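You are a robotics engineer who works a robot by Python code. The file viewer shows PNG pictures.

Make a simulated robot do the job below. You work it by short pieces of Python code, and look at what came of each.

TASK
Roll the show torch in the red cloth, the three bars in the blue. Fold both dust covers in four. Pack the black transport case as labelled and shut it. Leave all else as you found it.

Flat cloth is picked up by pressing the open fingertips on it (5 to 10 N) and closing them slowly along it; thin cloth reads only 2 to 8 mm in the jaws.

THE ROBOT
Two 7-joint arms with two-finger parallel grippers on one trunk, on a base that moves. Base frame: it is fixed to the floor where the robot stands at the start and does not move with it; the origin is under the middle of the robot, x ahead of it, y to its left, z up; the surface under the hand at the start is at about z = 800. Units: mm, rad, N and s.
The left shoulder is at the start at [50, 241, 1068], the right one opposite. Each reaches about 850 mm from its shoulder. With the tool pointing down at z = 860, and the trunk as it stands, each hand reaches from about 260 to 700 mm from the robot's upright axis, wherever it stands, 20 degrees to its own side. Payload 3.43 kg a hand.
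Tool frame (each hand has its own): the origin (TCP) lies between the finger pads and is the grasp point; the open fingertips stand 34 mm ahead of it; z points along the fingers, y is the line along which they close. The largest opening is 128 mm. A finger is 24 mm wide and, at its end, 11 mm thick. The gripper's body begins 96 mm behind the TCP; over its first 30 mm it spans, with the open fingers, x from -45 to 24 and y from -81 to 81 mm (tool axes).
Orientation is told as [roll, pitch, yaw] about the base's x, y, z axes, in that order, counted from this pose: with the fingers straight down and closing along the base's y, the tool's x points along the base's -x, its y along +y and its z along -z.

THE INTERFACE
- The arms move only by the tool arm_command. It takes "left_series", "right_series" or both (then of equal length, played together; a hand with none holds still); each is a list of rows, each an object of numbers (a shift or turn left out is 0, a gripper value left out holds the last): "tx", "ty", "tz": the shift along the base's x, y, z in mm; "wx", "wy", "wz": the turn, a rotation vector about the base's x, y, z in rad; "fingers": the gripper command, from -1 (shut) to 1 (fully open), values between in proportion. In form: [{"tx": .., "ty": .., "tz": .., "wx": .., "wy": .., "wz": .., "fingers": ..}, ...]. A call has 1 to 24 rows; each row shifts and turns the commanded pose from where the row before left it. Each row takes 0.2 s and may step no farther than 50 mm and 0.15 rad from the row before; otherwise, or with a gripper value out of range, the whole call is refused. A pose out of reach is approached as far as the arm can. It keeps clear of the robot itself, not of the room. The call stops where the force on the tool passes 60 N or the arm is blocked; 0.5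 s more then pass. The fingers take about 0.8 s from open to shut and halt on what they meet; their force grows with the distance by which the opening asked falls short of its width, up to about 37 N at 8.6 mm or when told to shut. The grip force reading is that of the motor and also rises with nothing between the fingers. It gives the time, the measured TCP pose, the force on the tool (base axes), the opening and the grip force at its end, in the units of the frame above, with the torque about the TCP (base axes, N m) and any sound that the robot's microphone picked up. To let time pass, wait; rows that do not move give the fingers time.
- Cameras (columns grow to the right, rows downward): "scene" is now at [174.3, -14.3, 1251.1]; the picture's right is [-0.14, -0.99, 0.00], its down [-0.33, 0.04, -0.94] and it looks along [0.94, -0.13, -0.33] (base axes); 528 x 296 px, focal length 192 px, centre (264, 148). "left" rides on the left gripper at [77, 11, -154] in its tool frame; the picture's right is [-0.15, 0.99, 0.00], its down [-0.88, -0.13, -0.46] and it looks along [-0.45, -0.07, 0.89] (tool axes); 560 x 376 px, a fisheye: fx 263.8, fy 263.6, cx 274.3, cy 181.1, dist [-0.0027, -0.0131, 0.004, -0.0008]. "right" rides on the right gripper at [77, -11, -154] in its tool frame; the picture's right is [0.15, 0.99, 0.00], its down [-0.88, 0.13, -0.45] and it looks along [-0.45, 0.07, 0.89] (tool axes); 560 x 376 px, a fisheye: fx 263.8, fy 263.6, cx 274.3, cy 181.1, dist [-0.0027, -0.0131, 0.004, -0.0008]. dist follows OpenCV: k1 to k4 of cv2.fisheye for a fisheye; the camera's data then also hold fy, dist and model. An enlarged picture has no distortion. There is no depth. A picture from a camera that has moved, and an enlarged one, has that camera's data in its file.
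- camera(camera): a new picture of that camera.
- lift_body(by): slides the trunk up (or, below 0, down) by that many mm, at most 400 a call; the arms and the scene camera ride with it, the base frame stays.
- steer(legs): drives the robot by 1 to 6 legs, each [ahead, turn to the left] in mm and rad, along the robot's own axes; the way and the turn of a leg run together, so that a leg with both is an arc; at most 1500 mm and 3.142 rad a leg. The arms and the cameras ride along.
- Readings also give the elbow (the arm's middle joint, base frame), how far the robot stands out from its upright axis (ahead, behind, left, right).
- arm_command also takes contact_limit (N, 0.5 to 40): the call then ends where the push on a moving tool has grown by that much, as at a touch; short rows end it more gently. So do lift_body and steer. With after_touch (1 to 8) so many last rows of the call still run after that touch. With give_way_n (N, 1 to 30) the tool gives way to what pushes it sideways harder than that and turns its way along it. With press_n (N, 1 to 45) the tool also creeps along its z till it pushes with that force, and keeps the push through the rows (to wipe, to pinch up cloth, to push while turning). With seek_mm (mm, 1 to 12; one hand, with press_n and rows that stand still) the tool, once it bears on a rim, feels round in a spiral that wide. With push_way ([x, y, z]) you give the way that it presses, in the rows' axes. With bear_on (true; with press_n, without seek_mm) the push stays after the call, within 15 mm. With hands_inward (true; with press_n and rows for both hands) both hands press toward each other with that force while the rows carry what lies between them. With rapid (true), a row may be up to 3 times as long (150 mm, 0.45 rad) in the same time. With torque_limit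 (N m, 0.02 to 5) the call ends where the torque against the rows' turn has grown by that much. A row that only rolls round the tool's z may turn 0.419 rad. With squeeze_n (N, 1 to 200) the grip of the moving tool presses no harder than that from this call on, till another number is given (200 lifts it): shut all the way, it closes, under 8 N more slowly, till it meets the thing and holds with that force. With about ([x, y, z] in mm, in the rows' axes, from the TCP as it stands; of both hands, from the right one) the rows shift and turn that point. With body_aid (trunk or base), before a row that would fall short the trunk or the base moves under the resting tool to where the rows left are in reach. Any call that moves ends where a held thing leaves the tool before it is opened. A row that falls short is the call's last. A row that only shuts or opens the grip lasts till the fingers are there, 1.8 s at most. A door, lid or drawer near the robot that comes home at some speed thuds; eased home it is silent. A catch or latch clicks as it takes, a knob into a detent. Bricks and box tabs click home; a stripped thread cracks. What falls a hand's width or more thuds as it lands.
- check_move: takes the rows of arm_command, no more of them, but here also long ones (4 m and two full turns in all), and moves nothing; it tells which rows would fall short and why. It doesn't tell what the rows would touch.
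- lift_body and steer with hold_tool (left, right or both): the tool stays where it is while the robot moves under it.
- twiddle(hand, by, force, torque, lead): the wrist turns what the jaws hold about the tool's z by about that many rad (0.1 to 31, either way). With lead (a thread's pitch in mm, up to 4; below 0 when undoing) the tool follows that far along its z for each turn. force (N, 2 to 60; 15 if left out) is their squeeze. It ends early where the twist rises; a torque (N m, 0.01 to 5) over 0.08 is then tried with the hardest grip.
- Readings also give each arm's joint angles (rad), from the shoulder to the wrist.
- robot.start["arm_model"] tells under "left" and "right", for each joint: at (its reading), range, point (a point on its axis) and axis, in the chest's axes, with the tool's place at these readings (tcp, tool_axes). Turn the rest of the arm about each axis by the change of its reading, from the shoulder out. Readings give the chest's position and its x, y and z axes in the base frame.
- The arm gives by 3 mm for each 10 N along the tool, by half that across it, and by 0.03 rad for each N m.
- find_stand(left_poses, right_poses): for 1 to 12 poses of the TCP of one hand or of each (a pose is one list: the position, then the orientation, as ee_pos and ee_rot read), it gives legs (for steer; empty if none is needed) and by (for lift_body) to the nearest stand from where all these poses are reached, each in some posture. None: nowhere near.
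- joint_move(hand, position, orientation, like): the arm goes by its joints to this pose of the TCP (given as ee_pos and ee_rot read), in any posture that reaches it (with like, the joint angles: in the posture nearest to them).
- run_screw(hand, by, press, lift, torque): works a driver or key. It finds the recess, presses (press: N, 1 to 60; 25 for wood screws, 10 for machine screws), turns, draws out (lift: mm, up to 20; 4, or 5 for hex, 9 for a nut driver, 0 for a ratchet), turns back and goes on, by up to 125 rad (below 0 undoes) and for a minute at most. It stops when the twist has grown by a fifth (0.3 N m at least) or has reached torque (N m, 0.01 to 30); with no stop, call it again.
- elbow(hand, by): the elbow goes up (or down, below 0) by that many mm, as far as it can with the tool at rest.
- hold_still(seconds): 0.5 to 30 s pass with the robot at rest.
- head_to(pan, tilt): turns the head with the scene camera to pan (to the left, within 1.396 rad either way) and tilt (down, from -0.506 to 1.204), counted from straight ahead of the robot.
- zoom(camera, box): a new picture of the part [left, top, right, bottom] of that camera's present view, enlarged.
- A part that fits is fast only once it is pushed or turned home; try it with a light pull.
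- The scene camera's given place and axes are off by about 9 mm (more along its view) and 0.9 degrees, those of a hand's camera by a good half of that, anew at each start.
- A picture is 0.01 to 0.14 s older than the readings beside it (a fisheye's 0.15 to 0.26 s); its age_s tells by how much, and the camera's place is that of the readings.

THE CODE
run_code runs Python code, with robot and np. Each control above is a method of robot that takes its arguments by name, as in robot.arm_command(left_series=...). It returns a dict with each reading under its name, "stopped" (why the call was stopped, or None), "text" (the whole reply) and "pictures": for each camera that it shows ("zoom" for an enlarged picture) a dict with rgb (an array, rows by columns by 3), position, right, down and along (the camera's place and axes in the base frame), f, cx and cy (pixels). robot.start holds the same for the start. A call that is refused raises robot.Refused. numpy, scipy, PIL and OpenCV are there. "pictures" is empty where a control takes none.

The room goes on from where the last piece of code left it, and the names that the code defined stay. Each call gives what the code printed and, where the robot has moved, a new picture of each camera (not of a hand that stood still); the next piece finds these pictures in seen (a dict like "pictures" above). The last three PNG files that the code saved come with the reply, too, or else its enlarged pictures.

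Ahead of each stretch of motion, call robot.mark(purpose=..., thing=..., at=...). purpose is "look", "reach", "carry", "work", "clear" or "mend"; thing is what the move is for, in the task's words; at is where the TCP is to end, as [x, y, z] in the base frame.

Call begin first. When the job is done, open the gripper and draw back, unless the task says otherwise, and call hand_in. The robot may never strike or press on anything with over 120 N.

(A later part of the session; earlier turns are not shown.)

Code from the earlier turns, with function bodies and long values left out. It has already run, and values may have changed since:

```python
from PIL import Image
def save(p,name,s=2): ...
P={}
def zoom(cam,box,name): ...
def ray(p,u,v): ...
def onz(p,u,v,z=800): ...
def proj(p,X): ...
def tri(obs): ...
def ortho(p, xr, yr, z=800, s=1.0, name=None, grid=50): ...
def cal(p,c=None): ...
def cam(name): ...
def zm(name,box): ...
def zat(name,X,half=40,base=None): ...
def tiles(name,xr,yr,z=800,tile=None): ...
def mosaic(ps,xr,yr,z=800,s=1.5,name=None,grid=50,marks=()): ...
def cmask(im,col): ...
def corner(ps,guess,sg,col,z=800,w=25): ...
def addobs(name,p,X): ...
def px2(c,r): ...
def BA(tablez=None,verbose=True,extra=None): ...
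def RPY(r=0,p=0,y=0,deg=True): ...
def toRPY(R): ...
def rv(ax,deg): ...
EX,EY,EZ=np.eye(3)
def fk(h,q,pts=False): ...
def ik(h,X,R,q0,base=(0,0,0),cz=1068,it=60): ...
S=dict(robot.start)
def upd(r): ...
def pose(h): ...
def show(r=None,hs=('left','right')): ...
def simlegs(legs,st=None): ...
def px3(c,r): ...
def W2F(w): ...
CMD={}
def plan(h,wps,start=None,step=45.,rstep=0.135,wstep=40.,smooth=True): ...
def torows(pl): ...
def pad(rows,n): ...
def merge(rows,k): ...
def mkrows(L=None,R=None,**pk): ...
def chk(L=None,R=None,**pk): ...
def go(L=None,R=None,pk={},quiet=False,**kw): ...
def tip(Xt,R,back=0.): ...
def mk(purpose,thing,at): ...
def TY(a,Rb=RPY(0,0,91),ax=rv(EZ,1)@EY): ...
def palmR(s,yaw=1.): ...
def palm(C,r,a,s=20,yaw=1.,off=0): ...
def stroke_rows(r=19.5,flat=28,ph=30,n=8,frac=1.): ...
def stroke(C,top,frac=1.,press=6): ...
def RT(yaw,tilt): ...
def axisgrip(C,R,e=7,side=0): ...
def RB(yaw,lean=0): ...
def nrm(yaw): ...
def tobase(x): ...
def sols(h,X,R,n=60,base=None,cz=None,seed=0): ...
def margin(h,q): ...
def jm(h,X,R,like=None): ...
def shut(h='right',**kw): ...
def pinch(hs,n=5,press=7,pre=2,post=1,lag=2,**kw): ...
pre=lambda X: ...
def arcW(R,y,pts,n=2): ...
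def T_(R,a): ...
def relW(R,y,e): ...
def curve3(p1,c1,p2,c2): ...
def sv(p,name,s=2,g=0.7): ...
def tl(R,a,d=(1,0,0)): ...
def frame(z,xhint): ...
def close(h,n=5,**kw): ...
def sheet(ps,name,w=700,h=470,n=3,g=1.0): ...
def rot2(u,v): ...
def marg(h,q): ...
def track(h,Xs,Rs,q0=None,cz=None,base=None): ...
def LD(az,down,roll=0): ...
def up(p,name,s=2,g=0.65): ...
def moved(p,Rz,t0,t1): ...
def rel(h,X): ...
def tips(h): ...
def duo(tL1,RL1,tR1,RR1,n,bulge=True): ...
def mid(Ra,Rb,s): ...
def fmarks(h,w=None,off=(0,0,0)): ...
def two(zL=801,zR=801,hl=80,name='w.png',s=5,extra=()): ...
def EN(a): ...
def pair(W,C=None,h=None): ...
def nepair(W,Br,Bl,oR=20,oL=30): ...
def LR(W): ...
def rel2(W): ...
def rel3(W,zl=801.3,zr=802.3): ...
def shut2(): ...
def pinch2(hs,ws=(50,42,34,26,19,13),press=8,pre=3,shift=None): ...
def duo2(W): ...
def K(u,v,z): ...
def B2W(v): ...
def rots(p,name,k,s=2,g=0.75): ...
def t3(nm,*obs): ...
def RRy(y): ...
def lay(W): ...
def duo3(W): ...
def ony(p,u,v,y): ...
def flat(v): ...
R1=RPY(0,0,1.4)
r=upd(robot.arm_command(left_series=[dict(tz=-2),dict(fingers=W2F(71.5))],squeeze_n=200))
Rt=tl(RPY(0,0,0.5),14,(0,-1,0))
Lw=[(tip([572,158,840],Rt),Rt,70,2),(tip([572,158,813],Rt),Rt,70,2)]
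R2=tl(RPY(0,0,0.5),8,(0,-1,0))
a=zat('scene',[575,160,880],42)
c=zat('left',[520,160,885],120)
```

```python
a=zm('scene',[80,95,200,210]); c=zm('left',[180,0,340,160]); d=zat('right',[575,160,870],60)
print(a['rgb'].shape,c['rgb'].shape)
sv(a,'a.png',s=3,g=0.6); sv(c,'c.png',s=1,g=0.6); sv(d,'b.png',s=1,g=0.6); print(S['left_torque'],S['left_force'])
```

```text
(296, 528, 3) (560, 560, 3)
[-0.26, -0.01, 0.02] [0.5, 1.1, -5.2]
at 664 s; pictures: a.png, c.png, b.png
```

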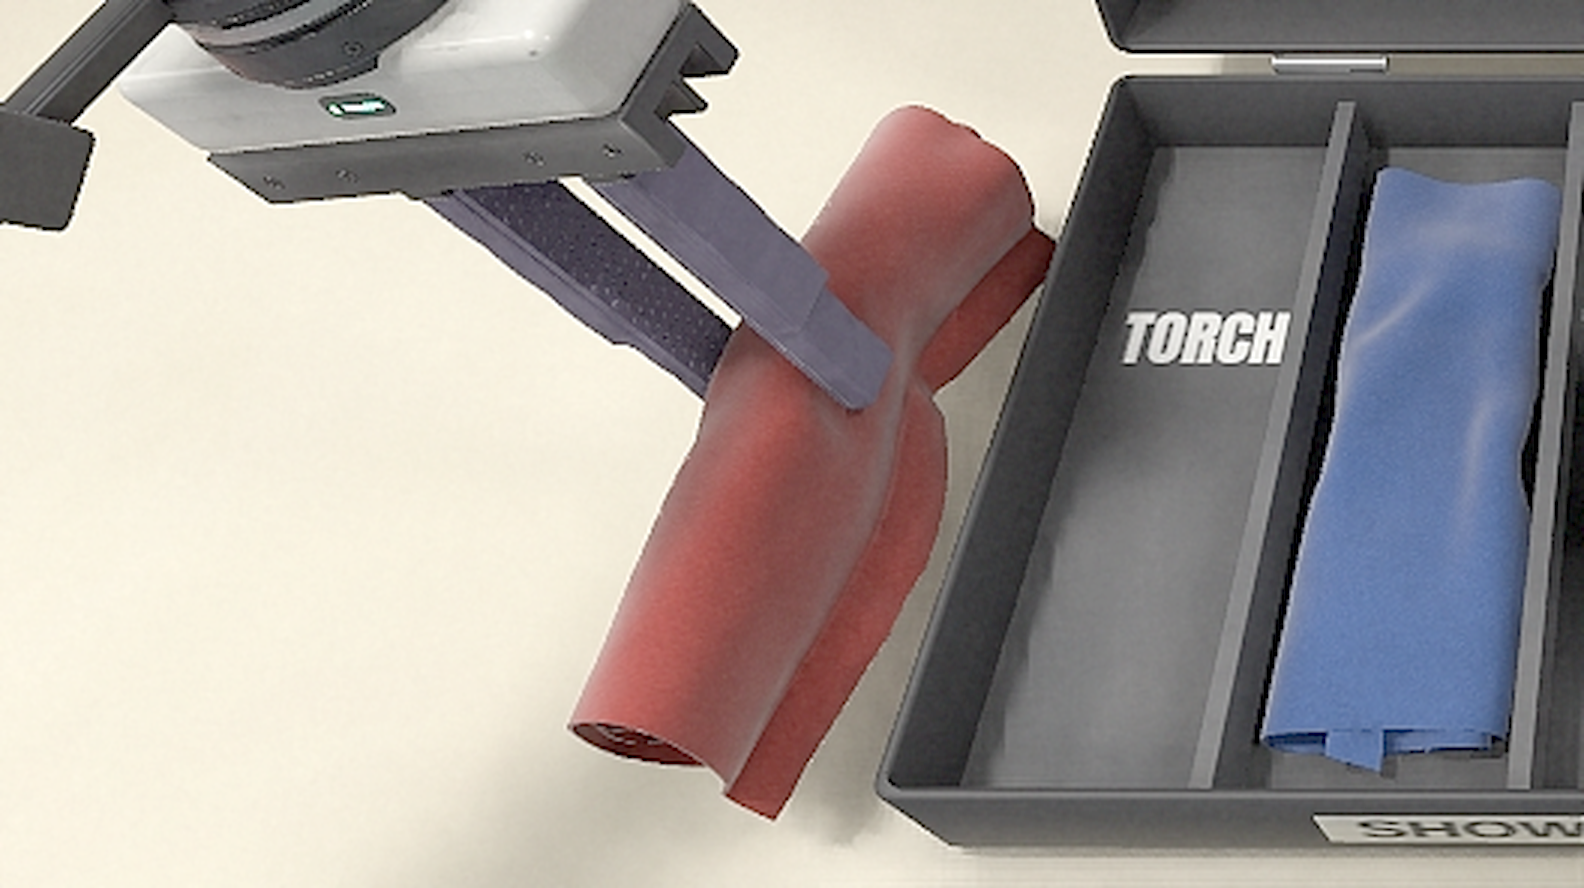

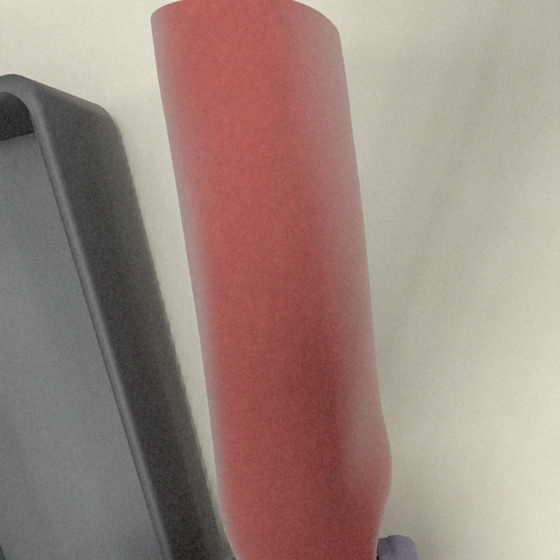

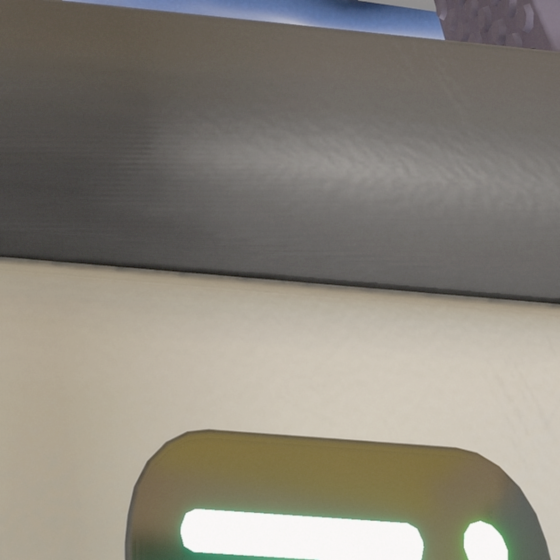

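```python
ca=cal(a); cc=cal(c)
print('near +y side',tri([(ca,570/3,727/3),(cc,340,38)]))
for nm,uv,y in (('near top',(640,722),163),('far top',(930,108),165),('near tail',(775,820),145),('far tail',(1055,245),145),('mid tail',(935,395),150),('near bottom',(670,765),163),('top at grip',(745,320),165)):
    print(nm,np.round(ony(ca,uv[0]/3,uv[1]/3,y)))
print(tips('left'))
```

```text
near +y side (array([450.08303979, 185.79349305, 880.57663496]), [1.0, 1.0])
near top [450. 163. 884.]
far top [717. 165. 880.]
near tail [438. 145. 831.]
far tail [714. 145. 798.]
mid tail [610. 150. 830.]
near bottom [444. 163. 864.]
top at grip [581. 165. 916.]
[578.05656628 162.12159224 880.23748475]
at 664 s; pictures: none, as the robot has not moved
```

```python
R3=RPY(0,0,1.6); R4=tl(R3,5,(0,1,0))
Lw=[(tip([598,130,892],mid(R2,R3,.4)),mid(R2,R3,.4),None,2),(tip([604,80,886],R3),R3,None,3),(tip([604,62,862],R4),R4,None,2),(tip([604,52,838],R4),R4,None,2),(tip([604,48,825],R4),R4,None,2)]
if chk(Lw):
    go(Lw); print(tips('left'))
    a=zat('scene',[590,50,835],48); c=zat('left',[530,50,835],125); sheet([a,c],'a.png',w=980,h=760,n=2,g=0.55)
```

```text
11 rows (x1): every row is in reach
  > left joints allow a turn about the tool's z of: [3.84, -2.094]
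left [604.7  46.  861.8] rpy [ 5.1 -0.1  1.8] F [-0.9, 3.0, 5.0] w 36.9 g 28.3 q [ 1.49  0.68 -1.82  1.58  1.45 -1.34  0.94] el [410.0, 235.0, 1187.0]
t 666.2 base [115.6, -195.7, 0.031] chest z 1211.9
[604.67403107  49.02265412 827.93463587]
at 666 s; pictures: scene, left, a.png
```

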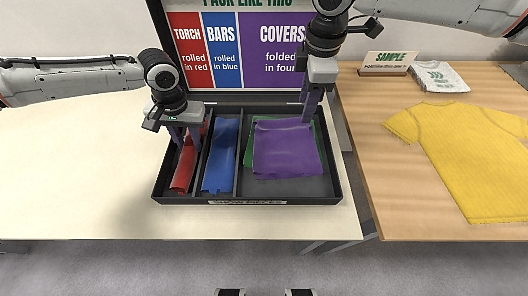

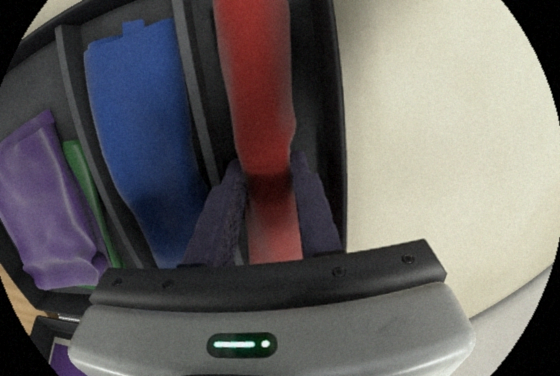

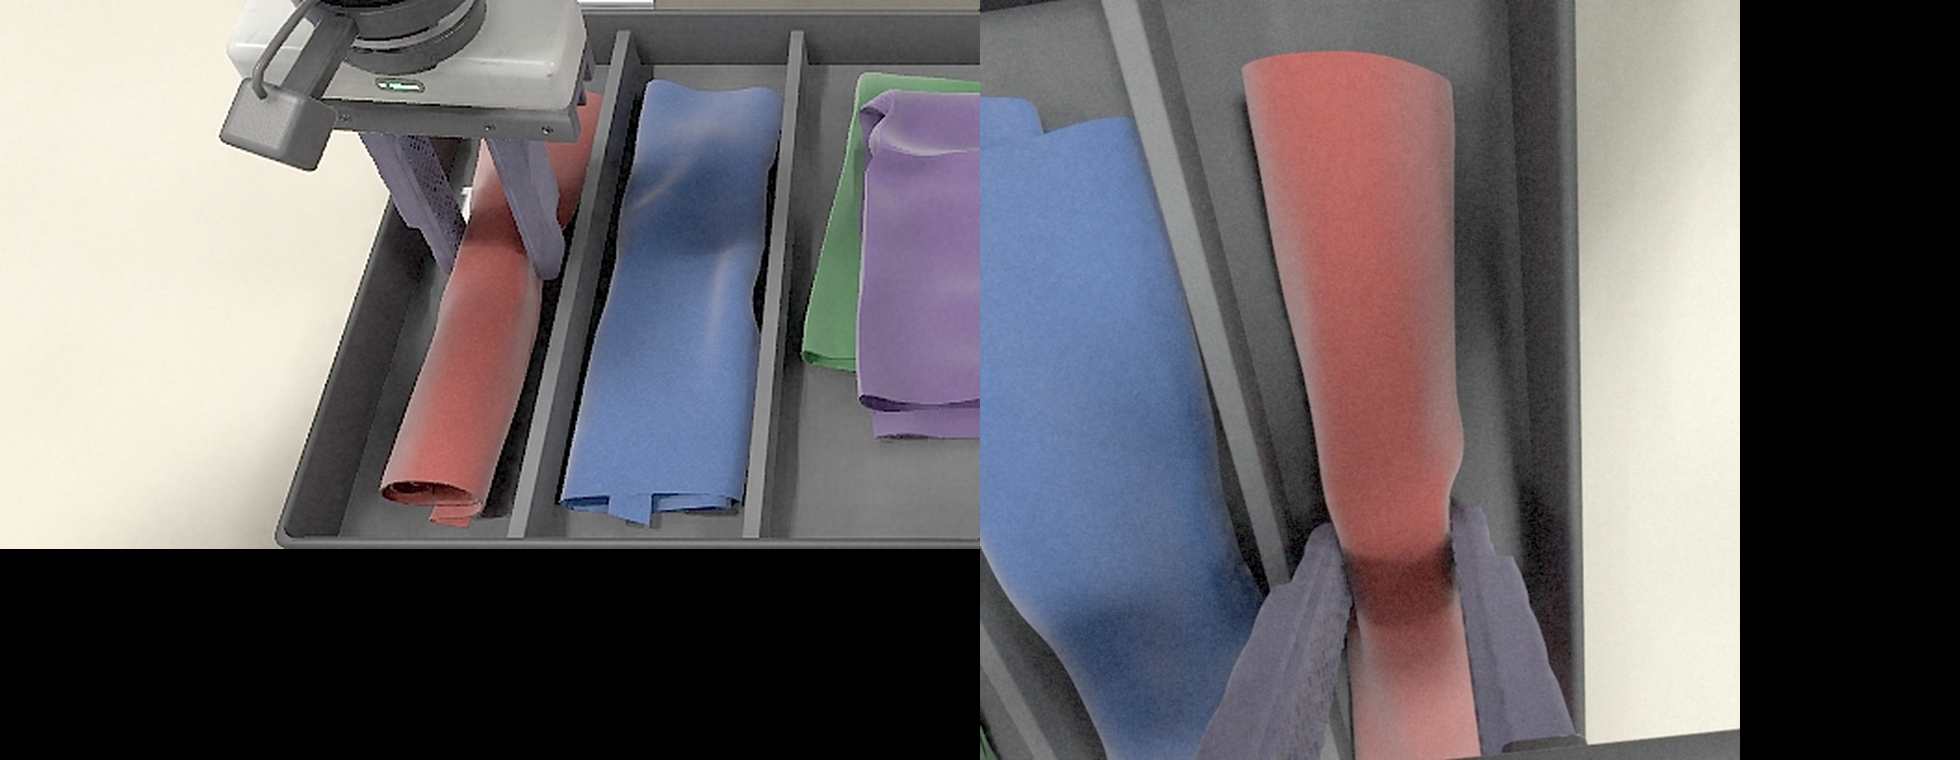

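```python
mk('clear','torch rolled in red',tip([590,90,930],R3))
r=upd(robot.arm_command(left_series=[dict(tz=2.5,ty=1.5),dict(ty=2,fingers=W2F(51))],squeeze_n=200)); CMD['left']=51
go([(tip([604,53,850],R3),R3,54,2),(tip([604,55,885],R3),R3,58,2),(tip([600,95,935],R3),R3,58,2)])
mk('look','black transport case',S['left_ee_pos'])
r=upd(robot.head_to(pan=0.06,tilt=0.72))
mosaic(tiles('scene',(420,800),(-400,130),z=835),(420,800),(-400,130),z=835,s=2.4,name='b.png',grid=0)
c=zat('left',[560,50,835],125); sv(c,'c.png',s=2,g=0.6)
```

```text
> left joints allow a turn about the tool's z of: [3.665, -2.269]
left [600.1  94.9 969.6] rpy [-0.1 -0.3  1.7] F [0.0, -1.0, -0.7] w 58.9 g 0.0 q [ 1.68  0.89 -1.73  1.68  1.63 -1.49  0.78] el [366.0, 284.0, 1228.0]
t 669.0 base [115.7, -195.7, 0.031] chest z 1207.2
at 670 s; pictures: scene, left, b.png, c.png
```

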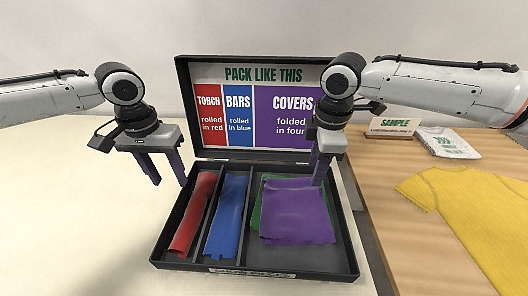

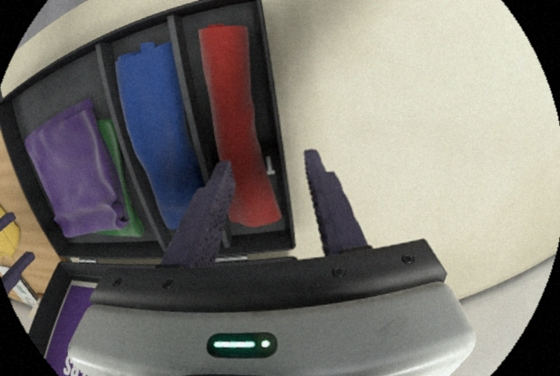

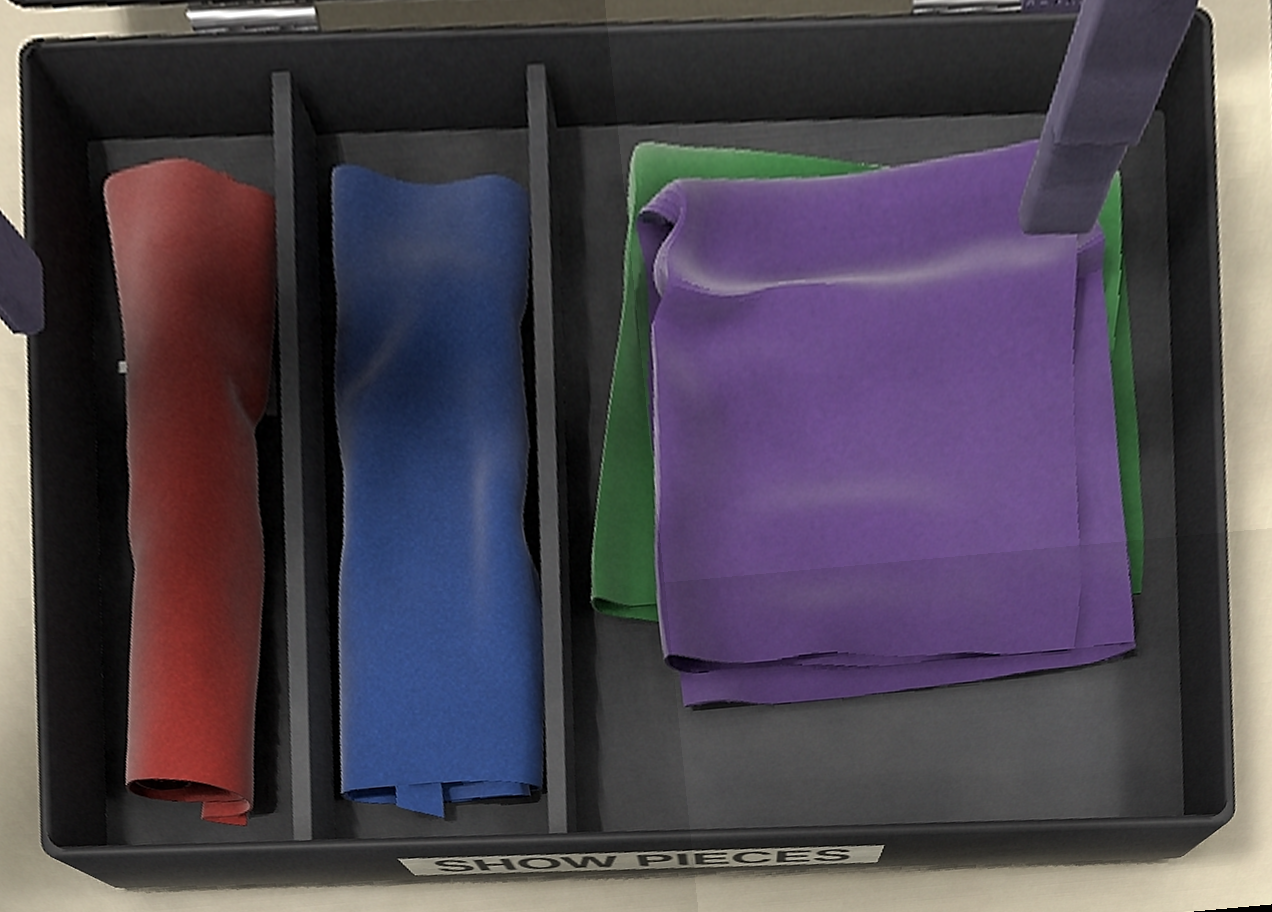

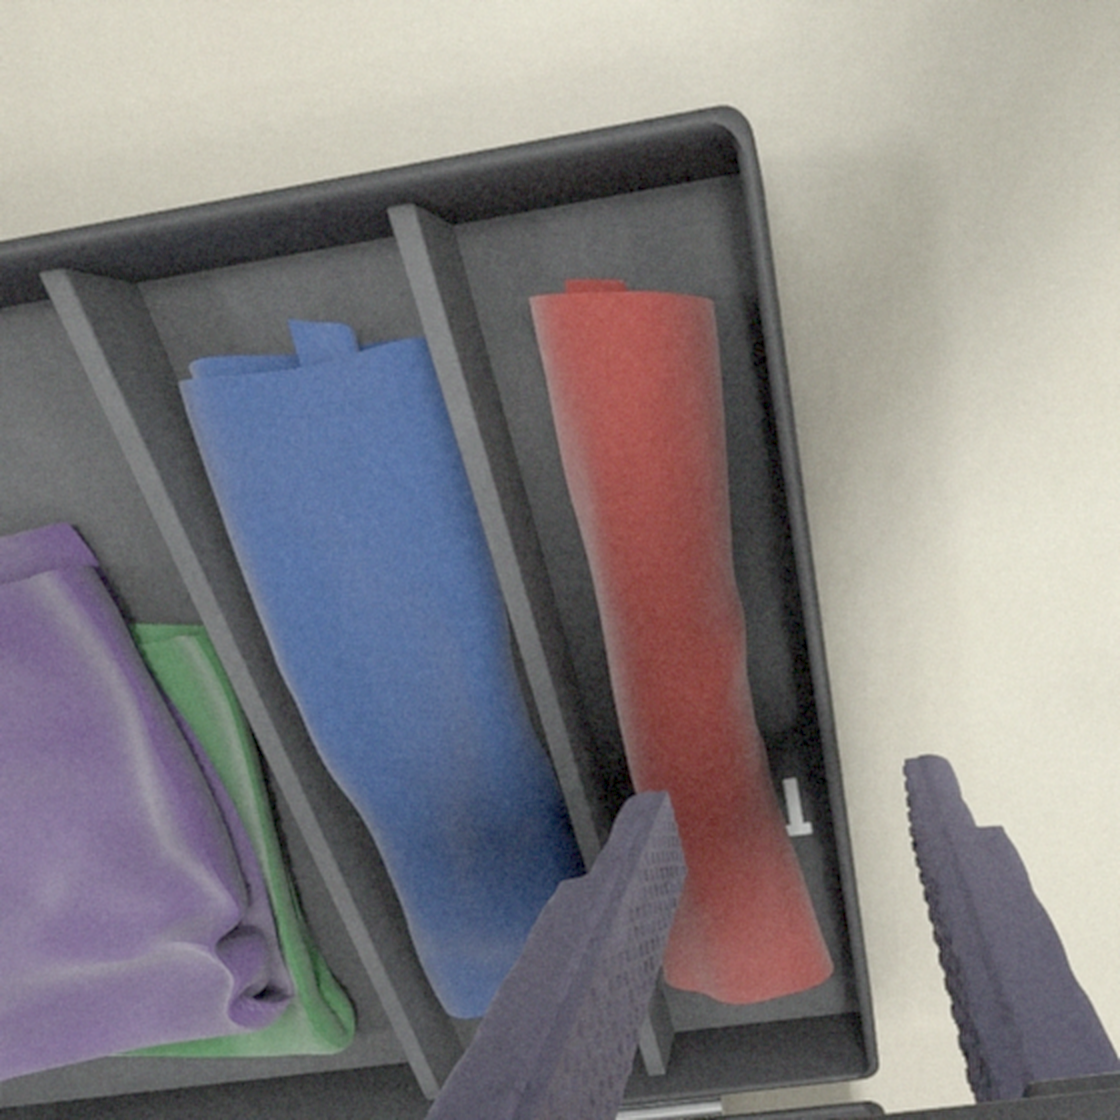

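```python
sc=cam('scene')
a=zm('scene',[160,45,360,175]); sv(a,'a.png',s=3,g=0.6)
old=[p for k in ('s0','a','b','d') for p in flat(P[k])]
print([(np.round(p['position']),p['rgb'].shape) for p in old])
pl=cam('left'); pr=cam('right'); sheet([pl,pr],'c.png',w=980,h=660,n=2,g=0.6)
```

```text
[(array([ 174.,  -14., 1251.]), (296, 528, 3)), (array([ 301., -237., 1365.]), (376, 560, 3)), (array([ 283.,  108., 1406.]), (376, 560, 3)), (array([ 139.,   64., 1214.]), (296, 528, 3)), (array([ 160.,  -28., 1214.]), (296, 528, 3)), (array([ 189.,  594., 1210.]), (296, 528, 3))]
at 670 s; pictures: a.png, c.png
```

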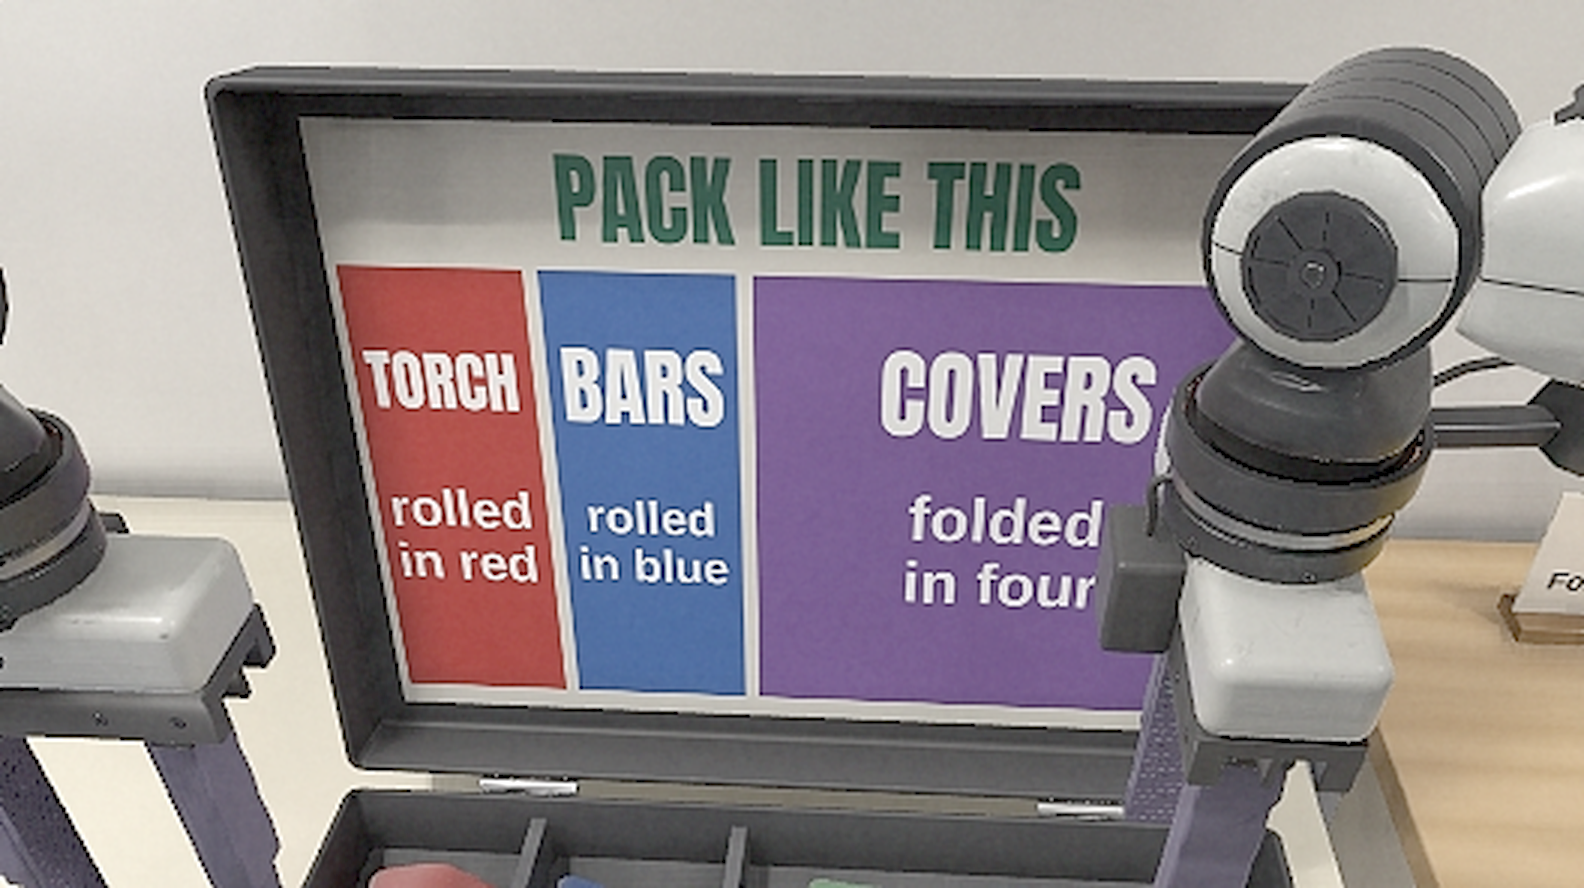

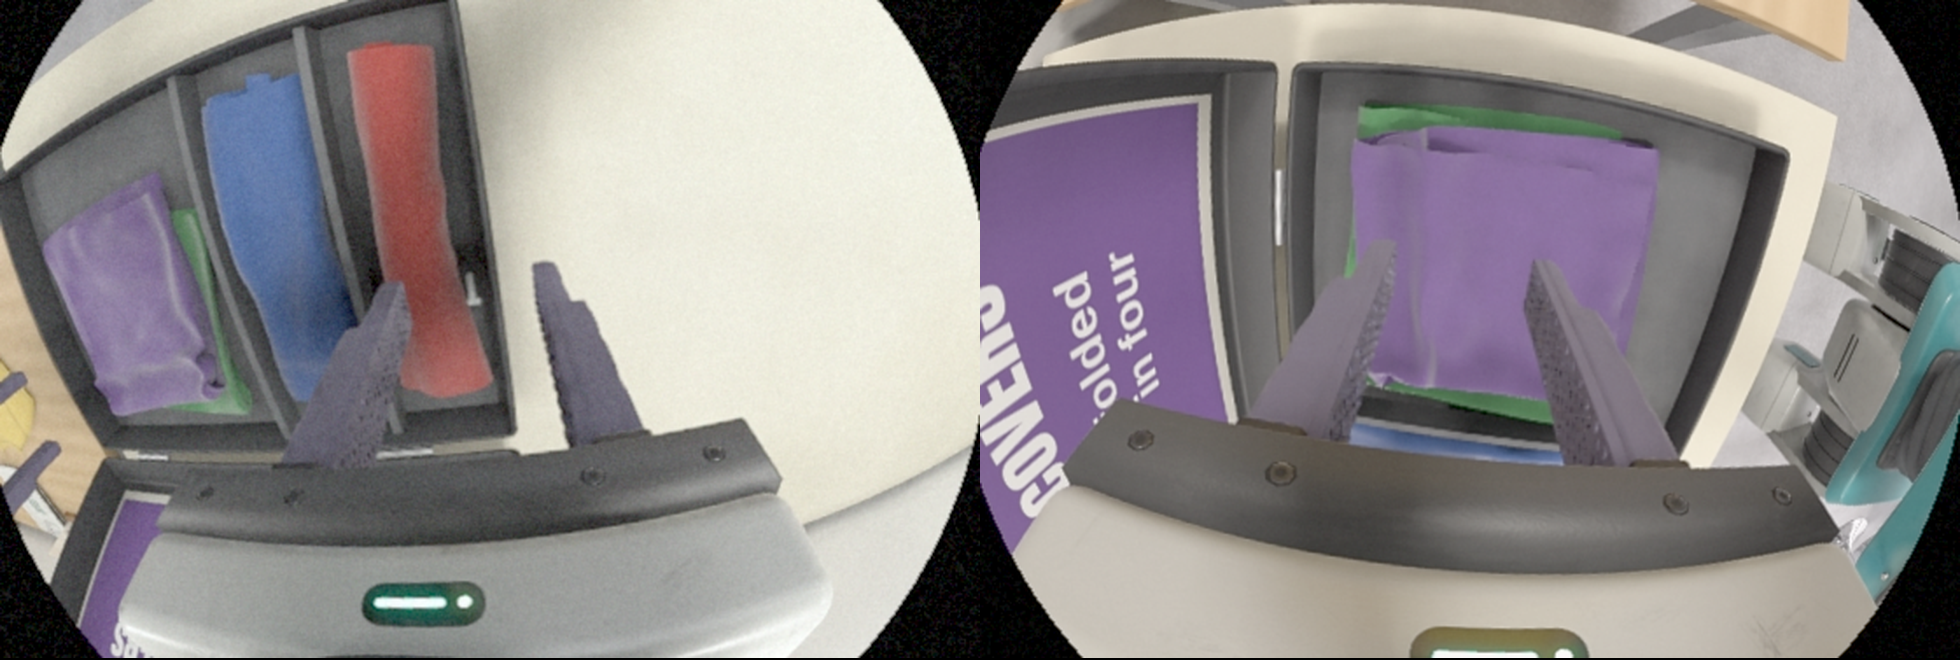

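```python
ca=cal(a)
th=np.radians(1.55); U=np.array([np.cos(th),np.sin(th),0]); V=np.array([-np.sin(th),np.cos(th),0])
PL0=np.array([600,104.0,857])
def onpl(p,u,v,P0,N):
    o,d=ray(p,u,v); return o+d*((P0-o)@N)/(d@N)
for nm,uv in (('rim top',(206,88)),('back top',(248,67)),('rim bottom',(350,768)),('base far-left',(345,792))):
    print(nm,np.round(onpl(ca,uv[0]/3,uv[1]/3,PL0-V*1.5,V),1))
# hinges from scene + hand cameras
hl_=zat('left',[773,15,857],28); hr_=zat('right',[781,-273,857],28); hs=zat('scene',[773,15,857],10); hs2=zat('scene',[781,-273,857],10)
sheet([hl_,hs,hr_,hs2],'c.png',w=560,h=560,n=2,g=0.6)
# side view from the purple stand / earlier
for k in ('a','b','d'):
    p=flat(P[k])[0]; print(k,np.round(proj(cal(p) if 'cam' in p else p,np.array([[830,111,1186.],[770,109,857]]))))
sv(flat(P['a'])[0],'a.png',s=3,g=0.6)
```

```text
rim top [ 824.   108.6 1181.6]
back top [ 863.6  109.6 1178.1]
rim bottom [766.5 107.  867.5]
base far-left [754.7 106.7 861.8]
a [[475.  -5.]
 [397. 135.]]
b [[126.  -5.]
 [170. 126.]]
d [[704. -23.]
 [529. 153.]]
at 670 s; pictures: c.png, a.png
```

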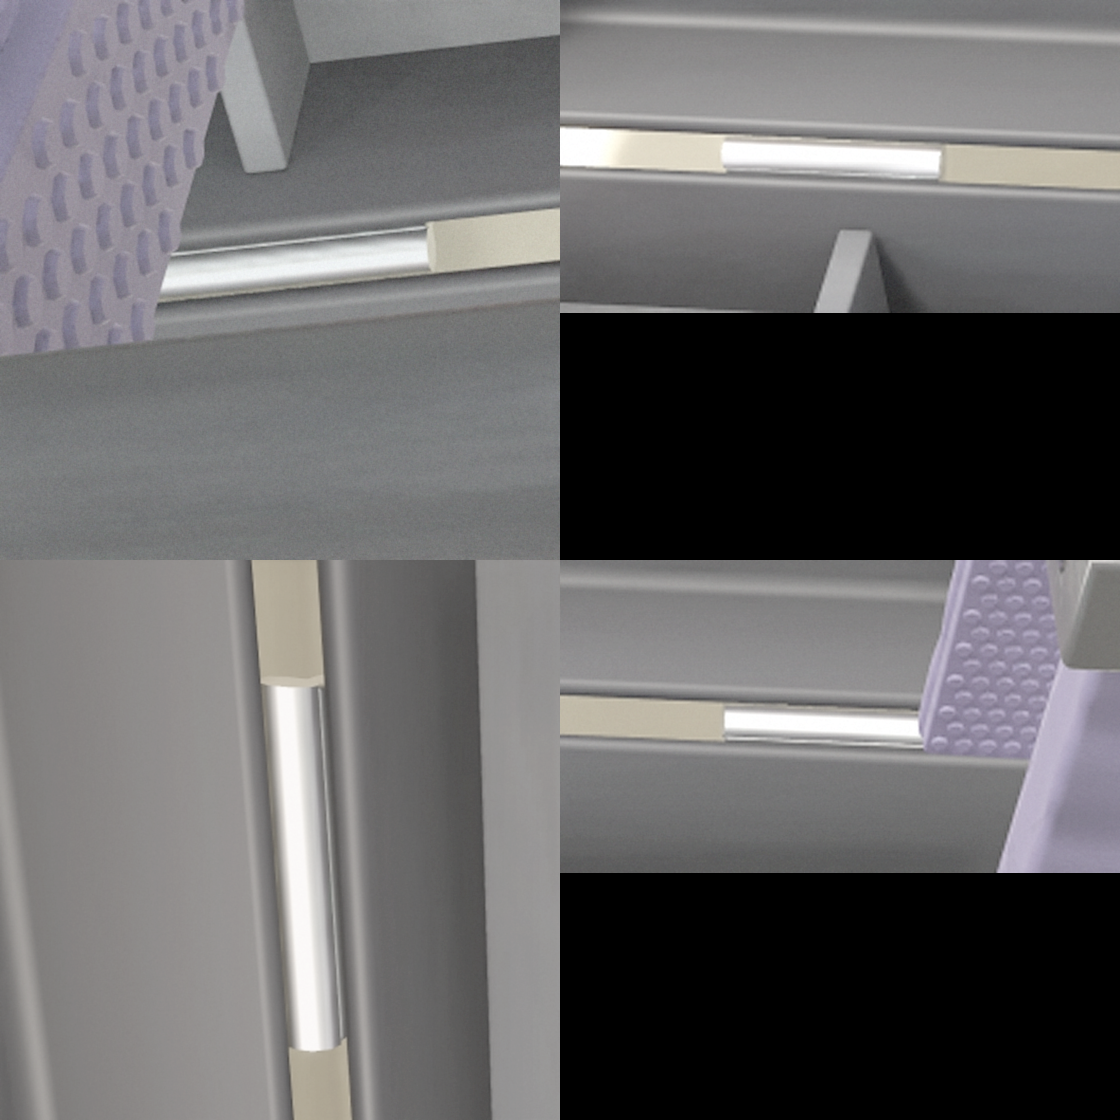

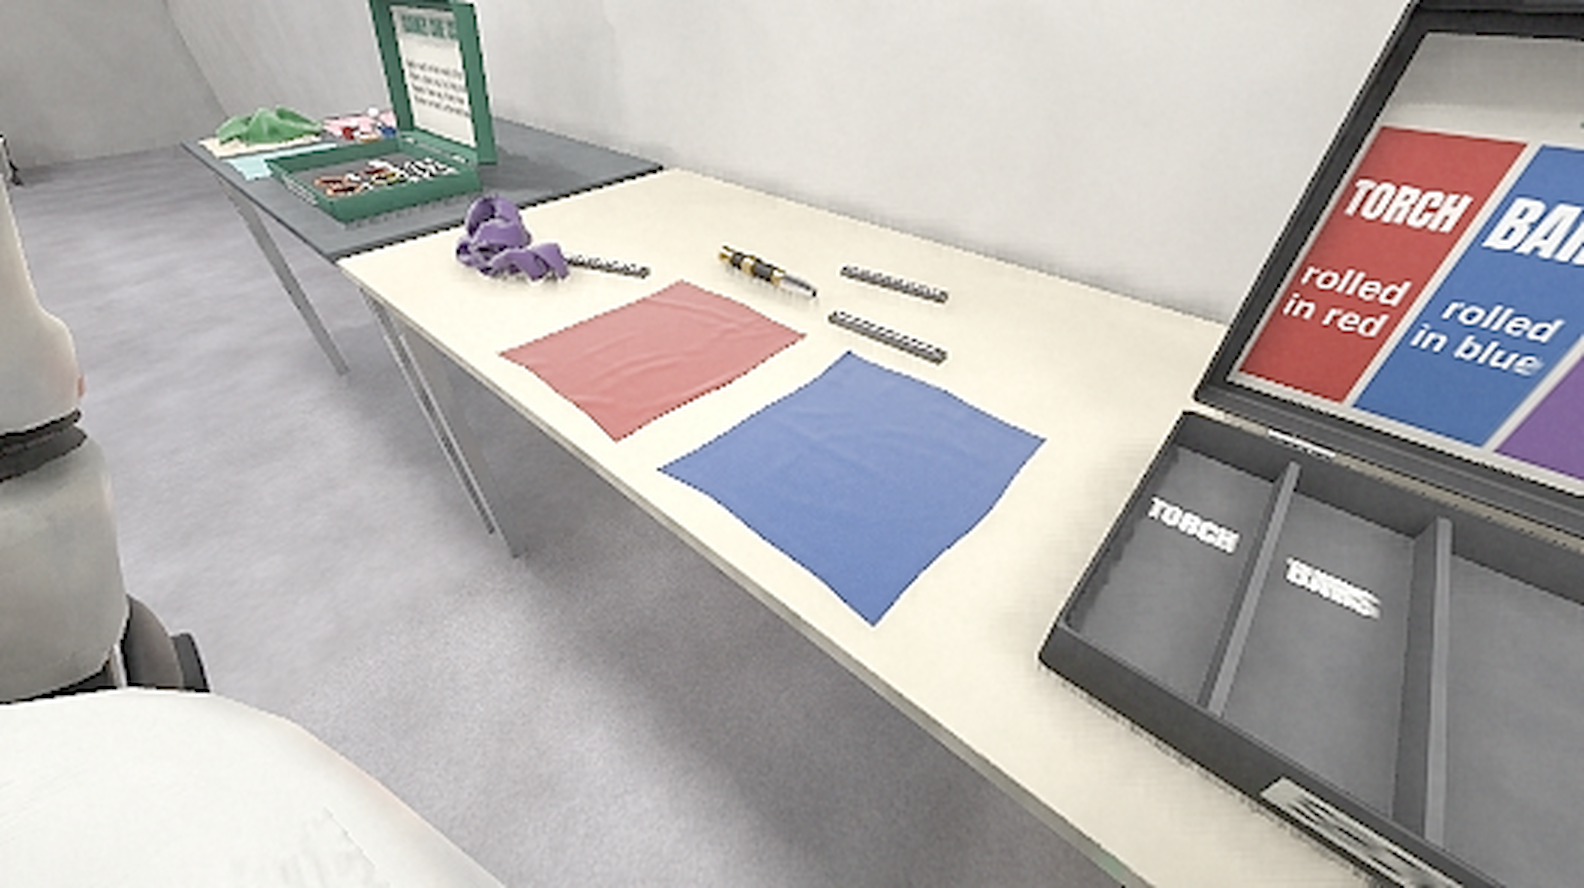

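```python
k=528/560
h1=tri([(cal(hl_),430,247),(cal(hs),164*k,155*k)]); h2=tri([(cal(hr_),320,488),(cal(hs2),164*k,164*k)]); print(h1,h2)
s0=flat(P['s0'])[0]
if 'cam' not in s0: s0=dict(s0); s0['cam']='scene'
im=Image.fromarray(np.asarray(s0['rgb']).astype(np.uint8)).crop((180,85,350,215)).resize((1360,1040),Image.LANCZOS)
Image.fromarray((255*(np.asarray(im)/255.)**0.6).astype(np.uint8)).save('b.png')
j=flat(P['j8'])[0]; sv(j,'c.png',s=2,g=0.6); print(np.round(j['position']),j.get('cam'))
```

```text
(array([770.34538009,  40.50730451, 857.75786397]), [0.3, 0.3]) (array([ 778.54273078, -246.71825176,  857.44678001]), [0.3, 0.3])
[563. 820. 950.] left
at 670 s; pictures: b.png, c.png
```

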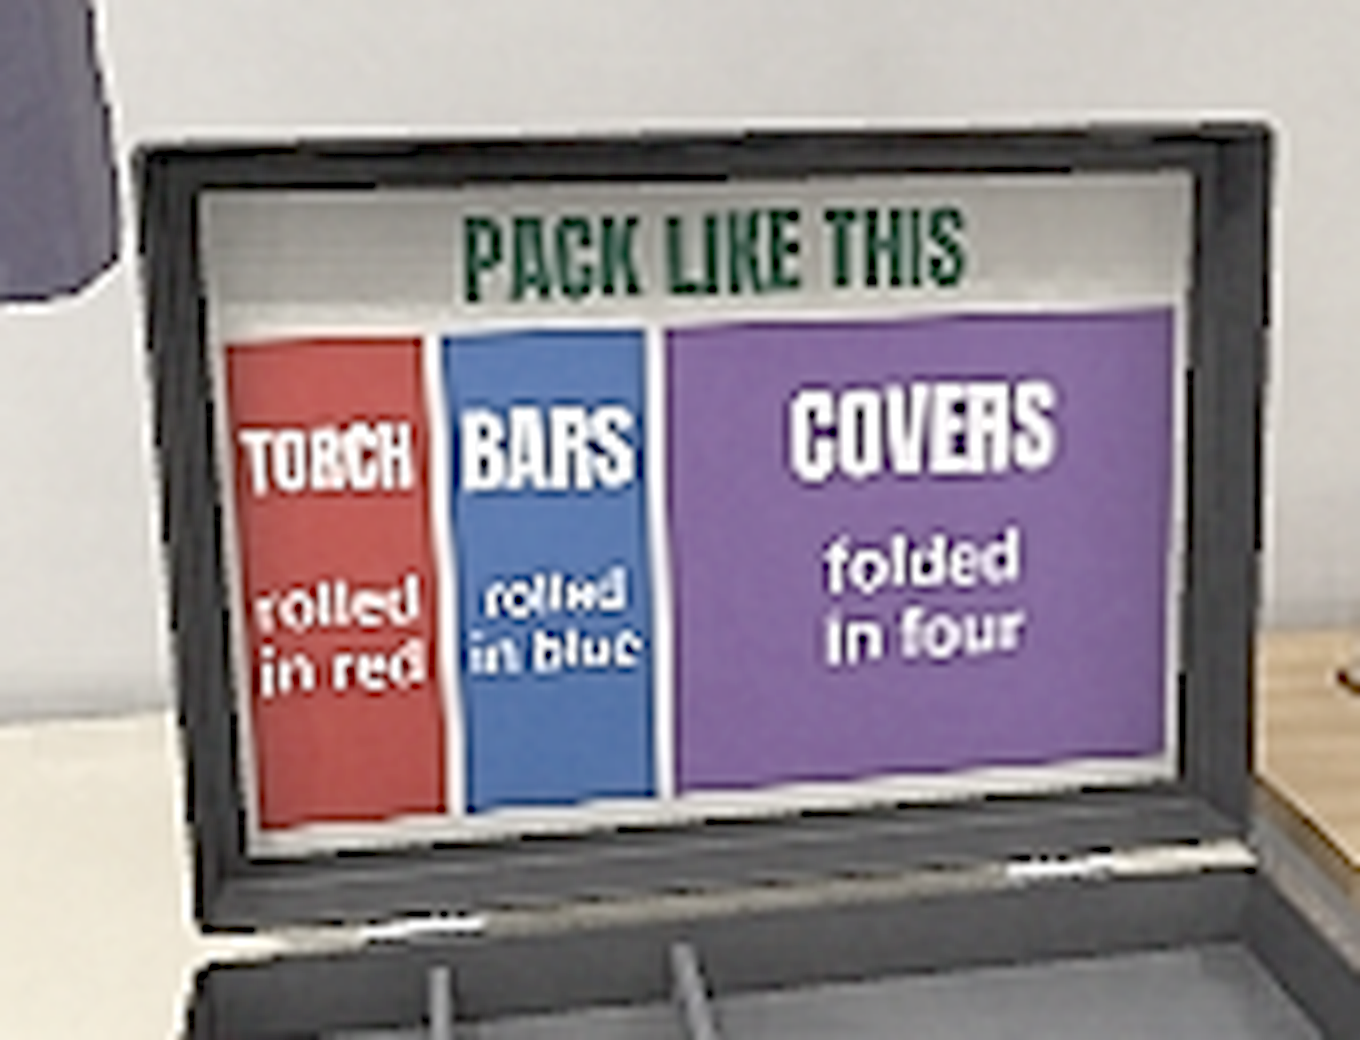

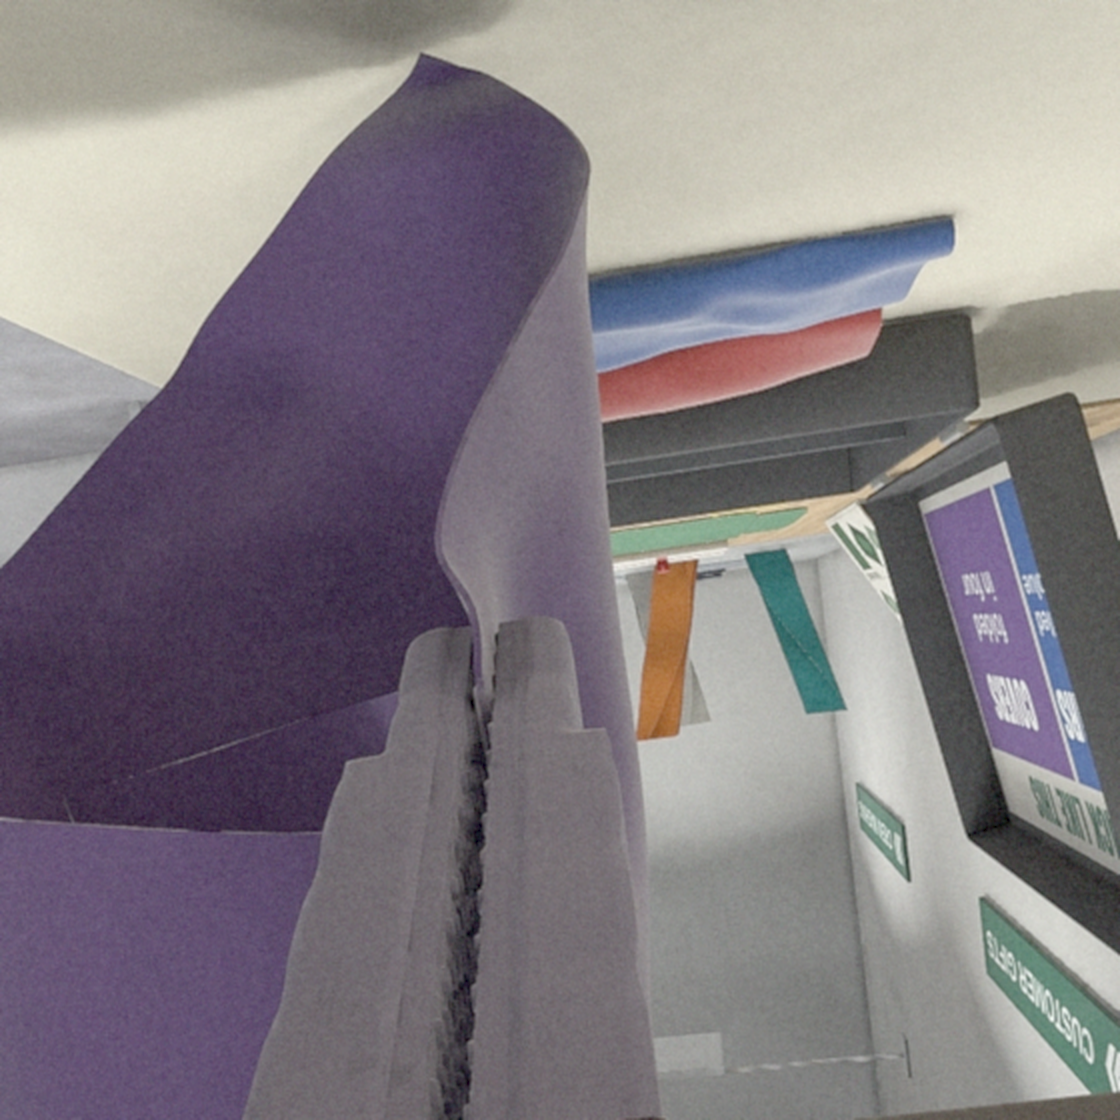

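```python
Ha,Hb=h1[0],h2[0]; V=(Ha-Hb)/np.linalg.norm(Ha-Hb); V[2]=0; U=np.array([V[1],-V[0],0]); print(V,np.degrees(np.arctan2(U[1],U[0])))
cj=cal(j); PLft=np.array([764,109.,857]); PRgt=np.array([776,-367.,857])
H0=Ha+V*((PLft+PRgt)/2-Ha)@V if False else Ha+V*(((PLft+PRgt)/2-Ha)@V); print('hinge mid',H0,'half width',(PLft-H0)@V)
def rel(X): d=X-H0; return np.round([d@U,d@V,d[2]],1)
for nm,uv in (('base far top',(978,408)),('base far bottom',(968,316)),('rim bottom',(996,418)),('back bottom',(1075,392)),('rim mid',(1112,820)),('back mid',(1119,552))):
    print(nm,rel(onpl(cj,uv[0]/2,uv[1]/2,PLft,V)))
print('right rim top',rel(onpl(cj,970/2,836/2,PRgt,V)))
cs0=cal(s0)
print('top-left',[ (rel(x[0]),x[1]) for x in [tri([(cs0,180+133/8,85+147/8),(ca,206/3,88/3)])]])
print('top-right',[ (rel(x[0]),x[1]) for x in [tri([(cs0,180+1275/8,85+125/8),(cj,970/2,836/2)])]])
```

```text
[-0.02852814  0.9995924   0.        ] 1.6347644926832747
hinge mid [ 775.17885526 -128.85199801  857.75786397] half width 238.07396229661606
base far top [ -2.7 238.1  -2.7]
base far bottom [ -2.8 238.1 -51.7]
rim bottom [  6.1 238.1   4. ]
back bottom [ 47.8 238.1  -3.2]
rim mid [ 45.  238.1 229.7]
back mid [ 62.2 238.1  84.5]
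right rim top [  66.  -238.1  322.6]
top-left [(array([ 58.7, 237.9, 323.5]), [0.7, 0.7])]
top-right [(array([  66.7, -241.3,  323.5]), [0.2, 0.2])]
at 670 s; pictures: none, as the robot has not moved
```

```python
def lidpt(phi,r=255,t=23):
    p=np.radians(phi); return H0+r*(-np.cos(p)*U+np.sin(p)*EZ)+t*(np.sin(p)*U+np.cos(p)*EZ)
def lidR(s,pitch=25,inw=35):
    f=np.cos(np.radians(pitch))*U-np.sin(np.radians(pitch))*EZ; i=np.radians(inw)
    return frame(np.cos(i)*f-np.sin(i)*s*V, s*V)
def lidwp(s,phi,gap,rows=1,w=0,pitch=25):
    R_=lidR(s,pitch); return (tip(lidpt(phi)+s*V*(238+gap)+12*R_[:,0],R_),R_,w,rows)
RLn,RRn=pose('left')[1],pose('right')[1]
mL=mid(RLn,lidR(1),.5); mR=mid(RRn,lidR(-1),.5)
Lw=[(tip([690,165,1010],mL),mL,30,8),lidwp(1,100,30,7),lidwp(1,100,10,2)]
Rw=[(tip([715,-410,1025],mR),mR,30,8),lidwp(-1,100,30,7),lidwp(-1,100,10,2)]
chk(Lw,Rw)
arc=[85,70,55,40,25,12,0]
chk(Lw+[lidwp(1,p,0,2) for p in arc],Rw+[lidwp(-1,p,0,2) for p in arc])
for s,h,Wp in ((1,'left',Lw),(-1,'right',Rw)):
    X,R_,W_=plan(h,Wp); m=[]
    for x,r_,w in zip(X,R_,W_):
        pts=[x+r_@np.array(q) for q in [(a_,b_,c_) for a_ in(-12,12) for b_ in(-w/2-11,w/2+11) for c_ in (34,)]+[(a_,b_,c_) for a_ in(-50,24) for b_ in(-81,81) for c_ in (-96,-150)]+[(100,0,-150)]]
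        d=[]
        for q in pts:
            e_=q-H0; rr=e_@(np.sin(np.radians(10))*U+np.cos(np.radians(10))*EZ); tt=e_@(np.cos(np.radians(10))*U-np.sin(np.radians(10))*EZ); vv=abs(e_@V)
            d.append(np.linalg.norm([max(0,rr-331,-rr),max(0,-tt,tt-46),max(0,vv-238)]))
        m.append(round(min(d)))
    print(h,m)
```

```text
20 rows (x1): every row is in reach
34 rows (x2): every row is in reach
left [152, 164, 159, 152, 146, 139, 132, 124, 116, 107, 96, 82, 67, 54, 41, 33, 32, 31, 30, 23, 10]
right [96, 103, 104, 102, 99, 97, 94, 90, 86, 76, 61, 43, 32, 30, 30, 30, 23, 10]
at 670 s; pictures: scene
```

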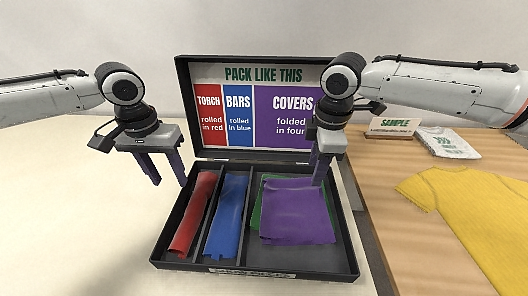

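```python
mk('reach','lid of the black transport case',Lw[-1][0]); go(Lw,Rw)
for s,h in ((1,'left'),(-1,'right')): print(h,rel(tips(h)-12*pose(h)[1][:,0]))
b_=zat('left',tips('left'),70); c=zat('right',tips('right'),70); a1=zat('scene',tips('left'),18); a2=zat('scene',tips('right'),18)
sheet([b_,c,a1,a2],'a.png',w=900,h=640,n=2,g=0.55)
```

```text
> left joints allow a turn about the tool's z of: [0.873, -5.585]
  > right joints allow a turn about the tool's z of: [5.411, -1.222]
left [ 814.9  150.1 1113.8] rpy [  69.3  -12.6 -121. ] F [0.3, 2.3, -0.1] w 0.0 g 28.7 q [ 1.39  1.   -1.31  1.2   2.26 -0.62 -2.22] el [336.0, 306.0, 1179.0]
right [ 831.1 -404.4 1114.3] rpy [-69.1 -15.5 123.6] F [-0.2, -1.5, 4.3] w 0.0 g 29.2 q [ 1.38  0.92 -1.31  1.38  1.9  -0.48 -1.77] el [384.0, -662.0, 1174.0]
t 674.6 base [115.7, -195.7, 0.031] chest z 1207.0
left [ 66.8 248.5 247.2]
right [  67.  -247.7  247.8]
at 675 s; pictures: scene, right, left, a.png
```

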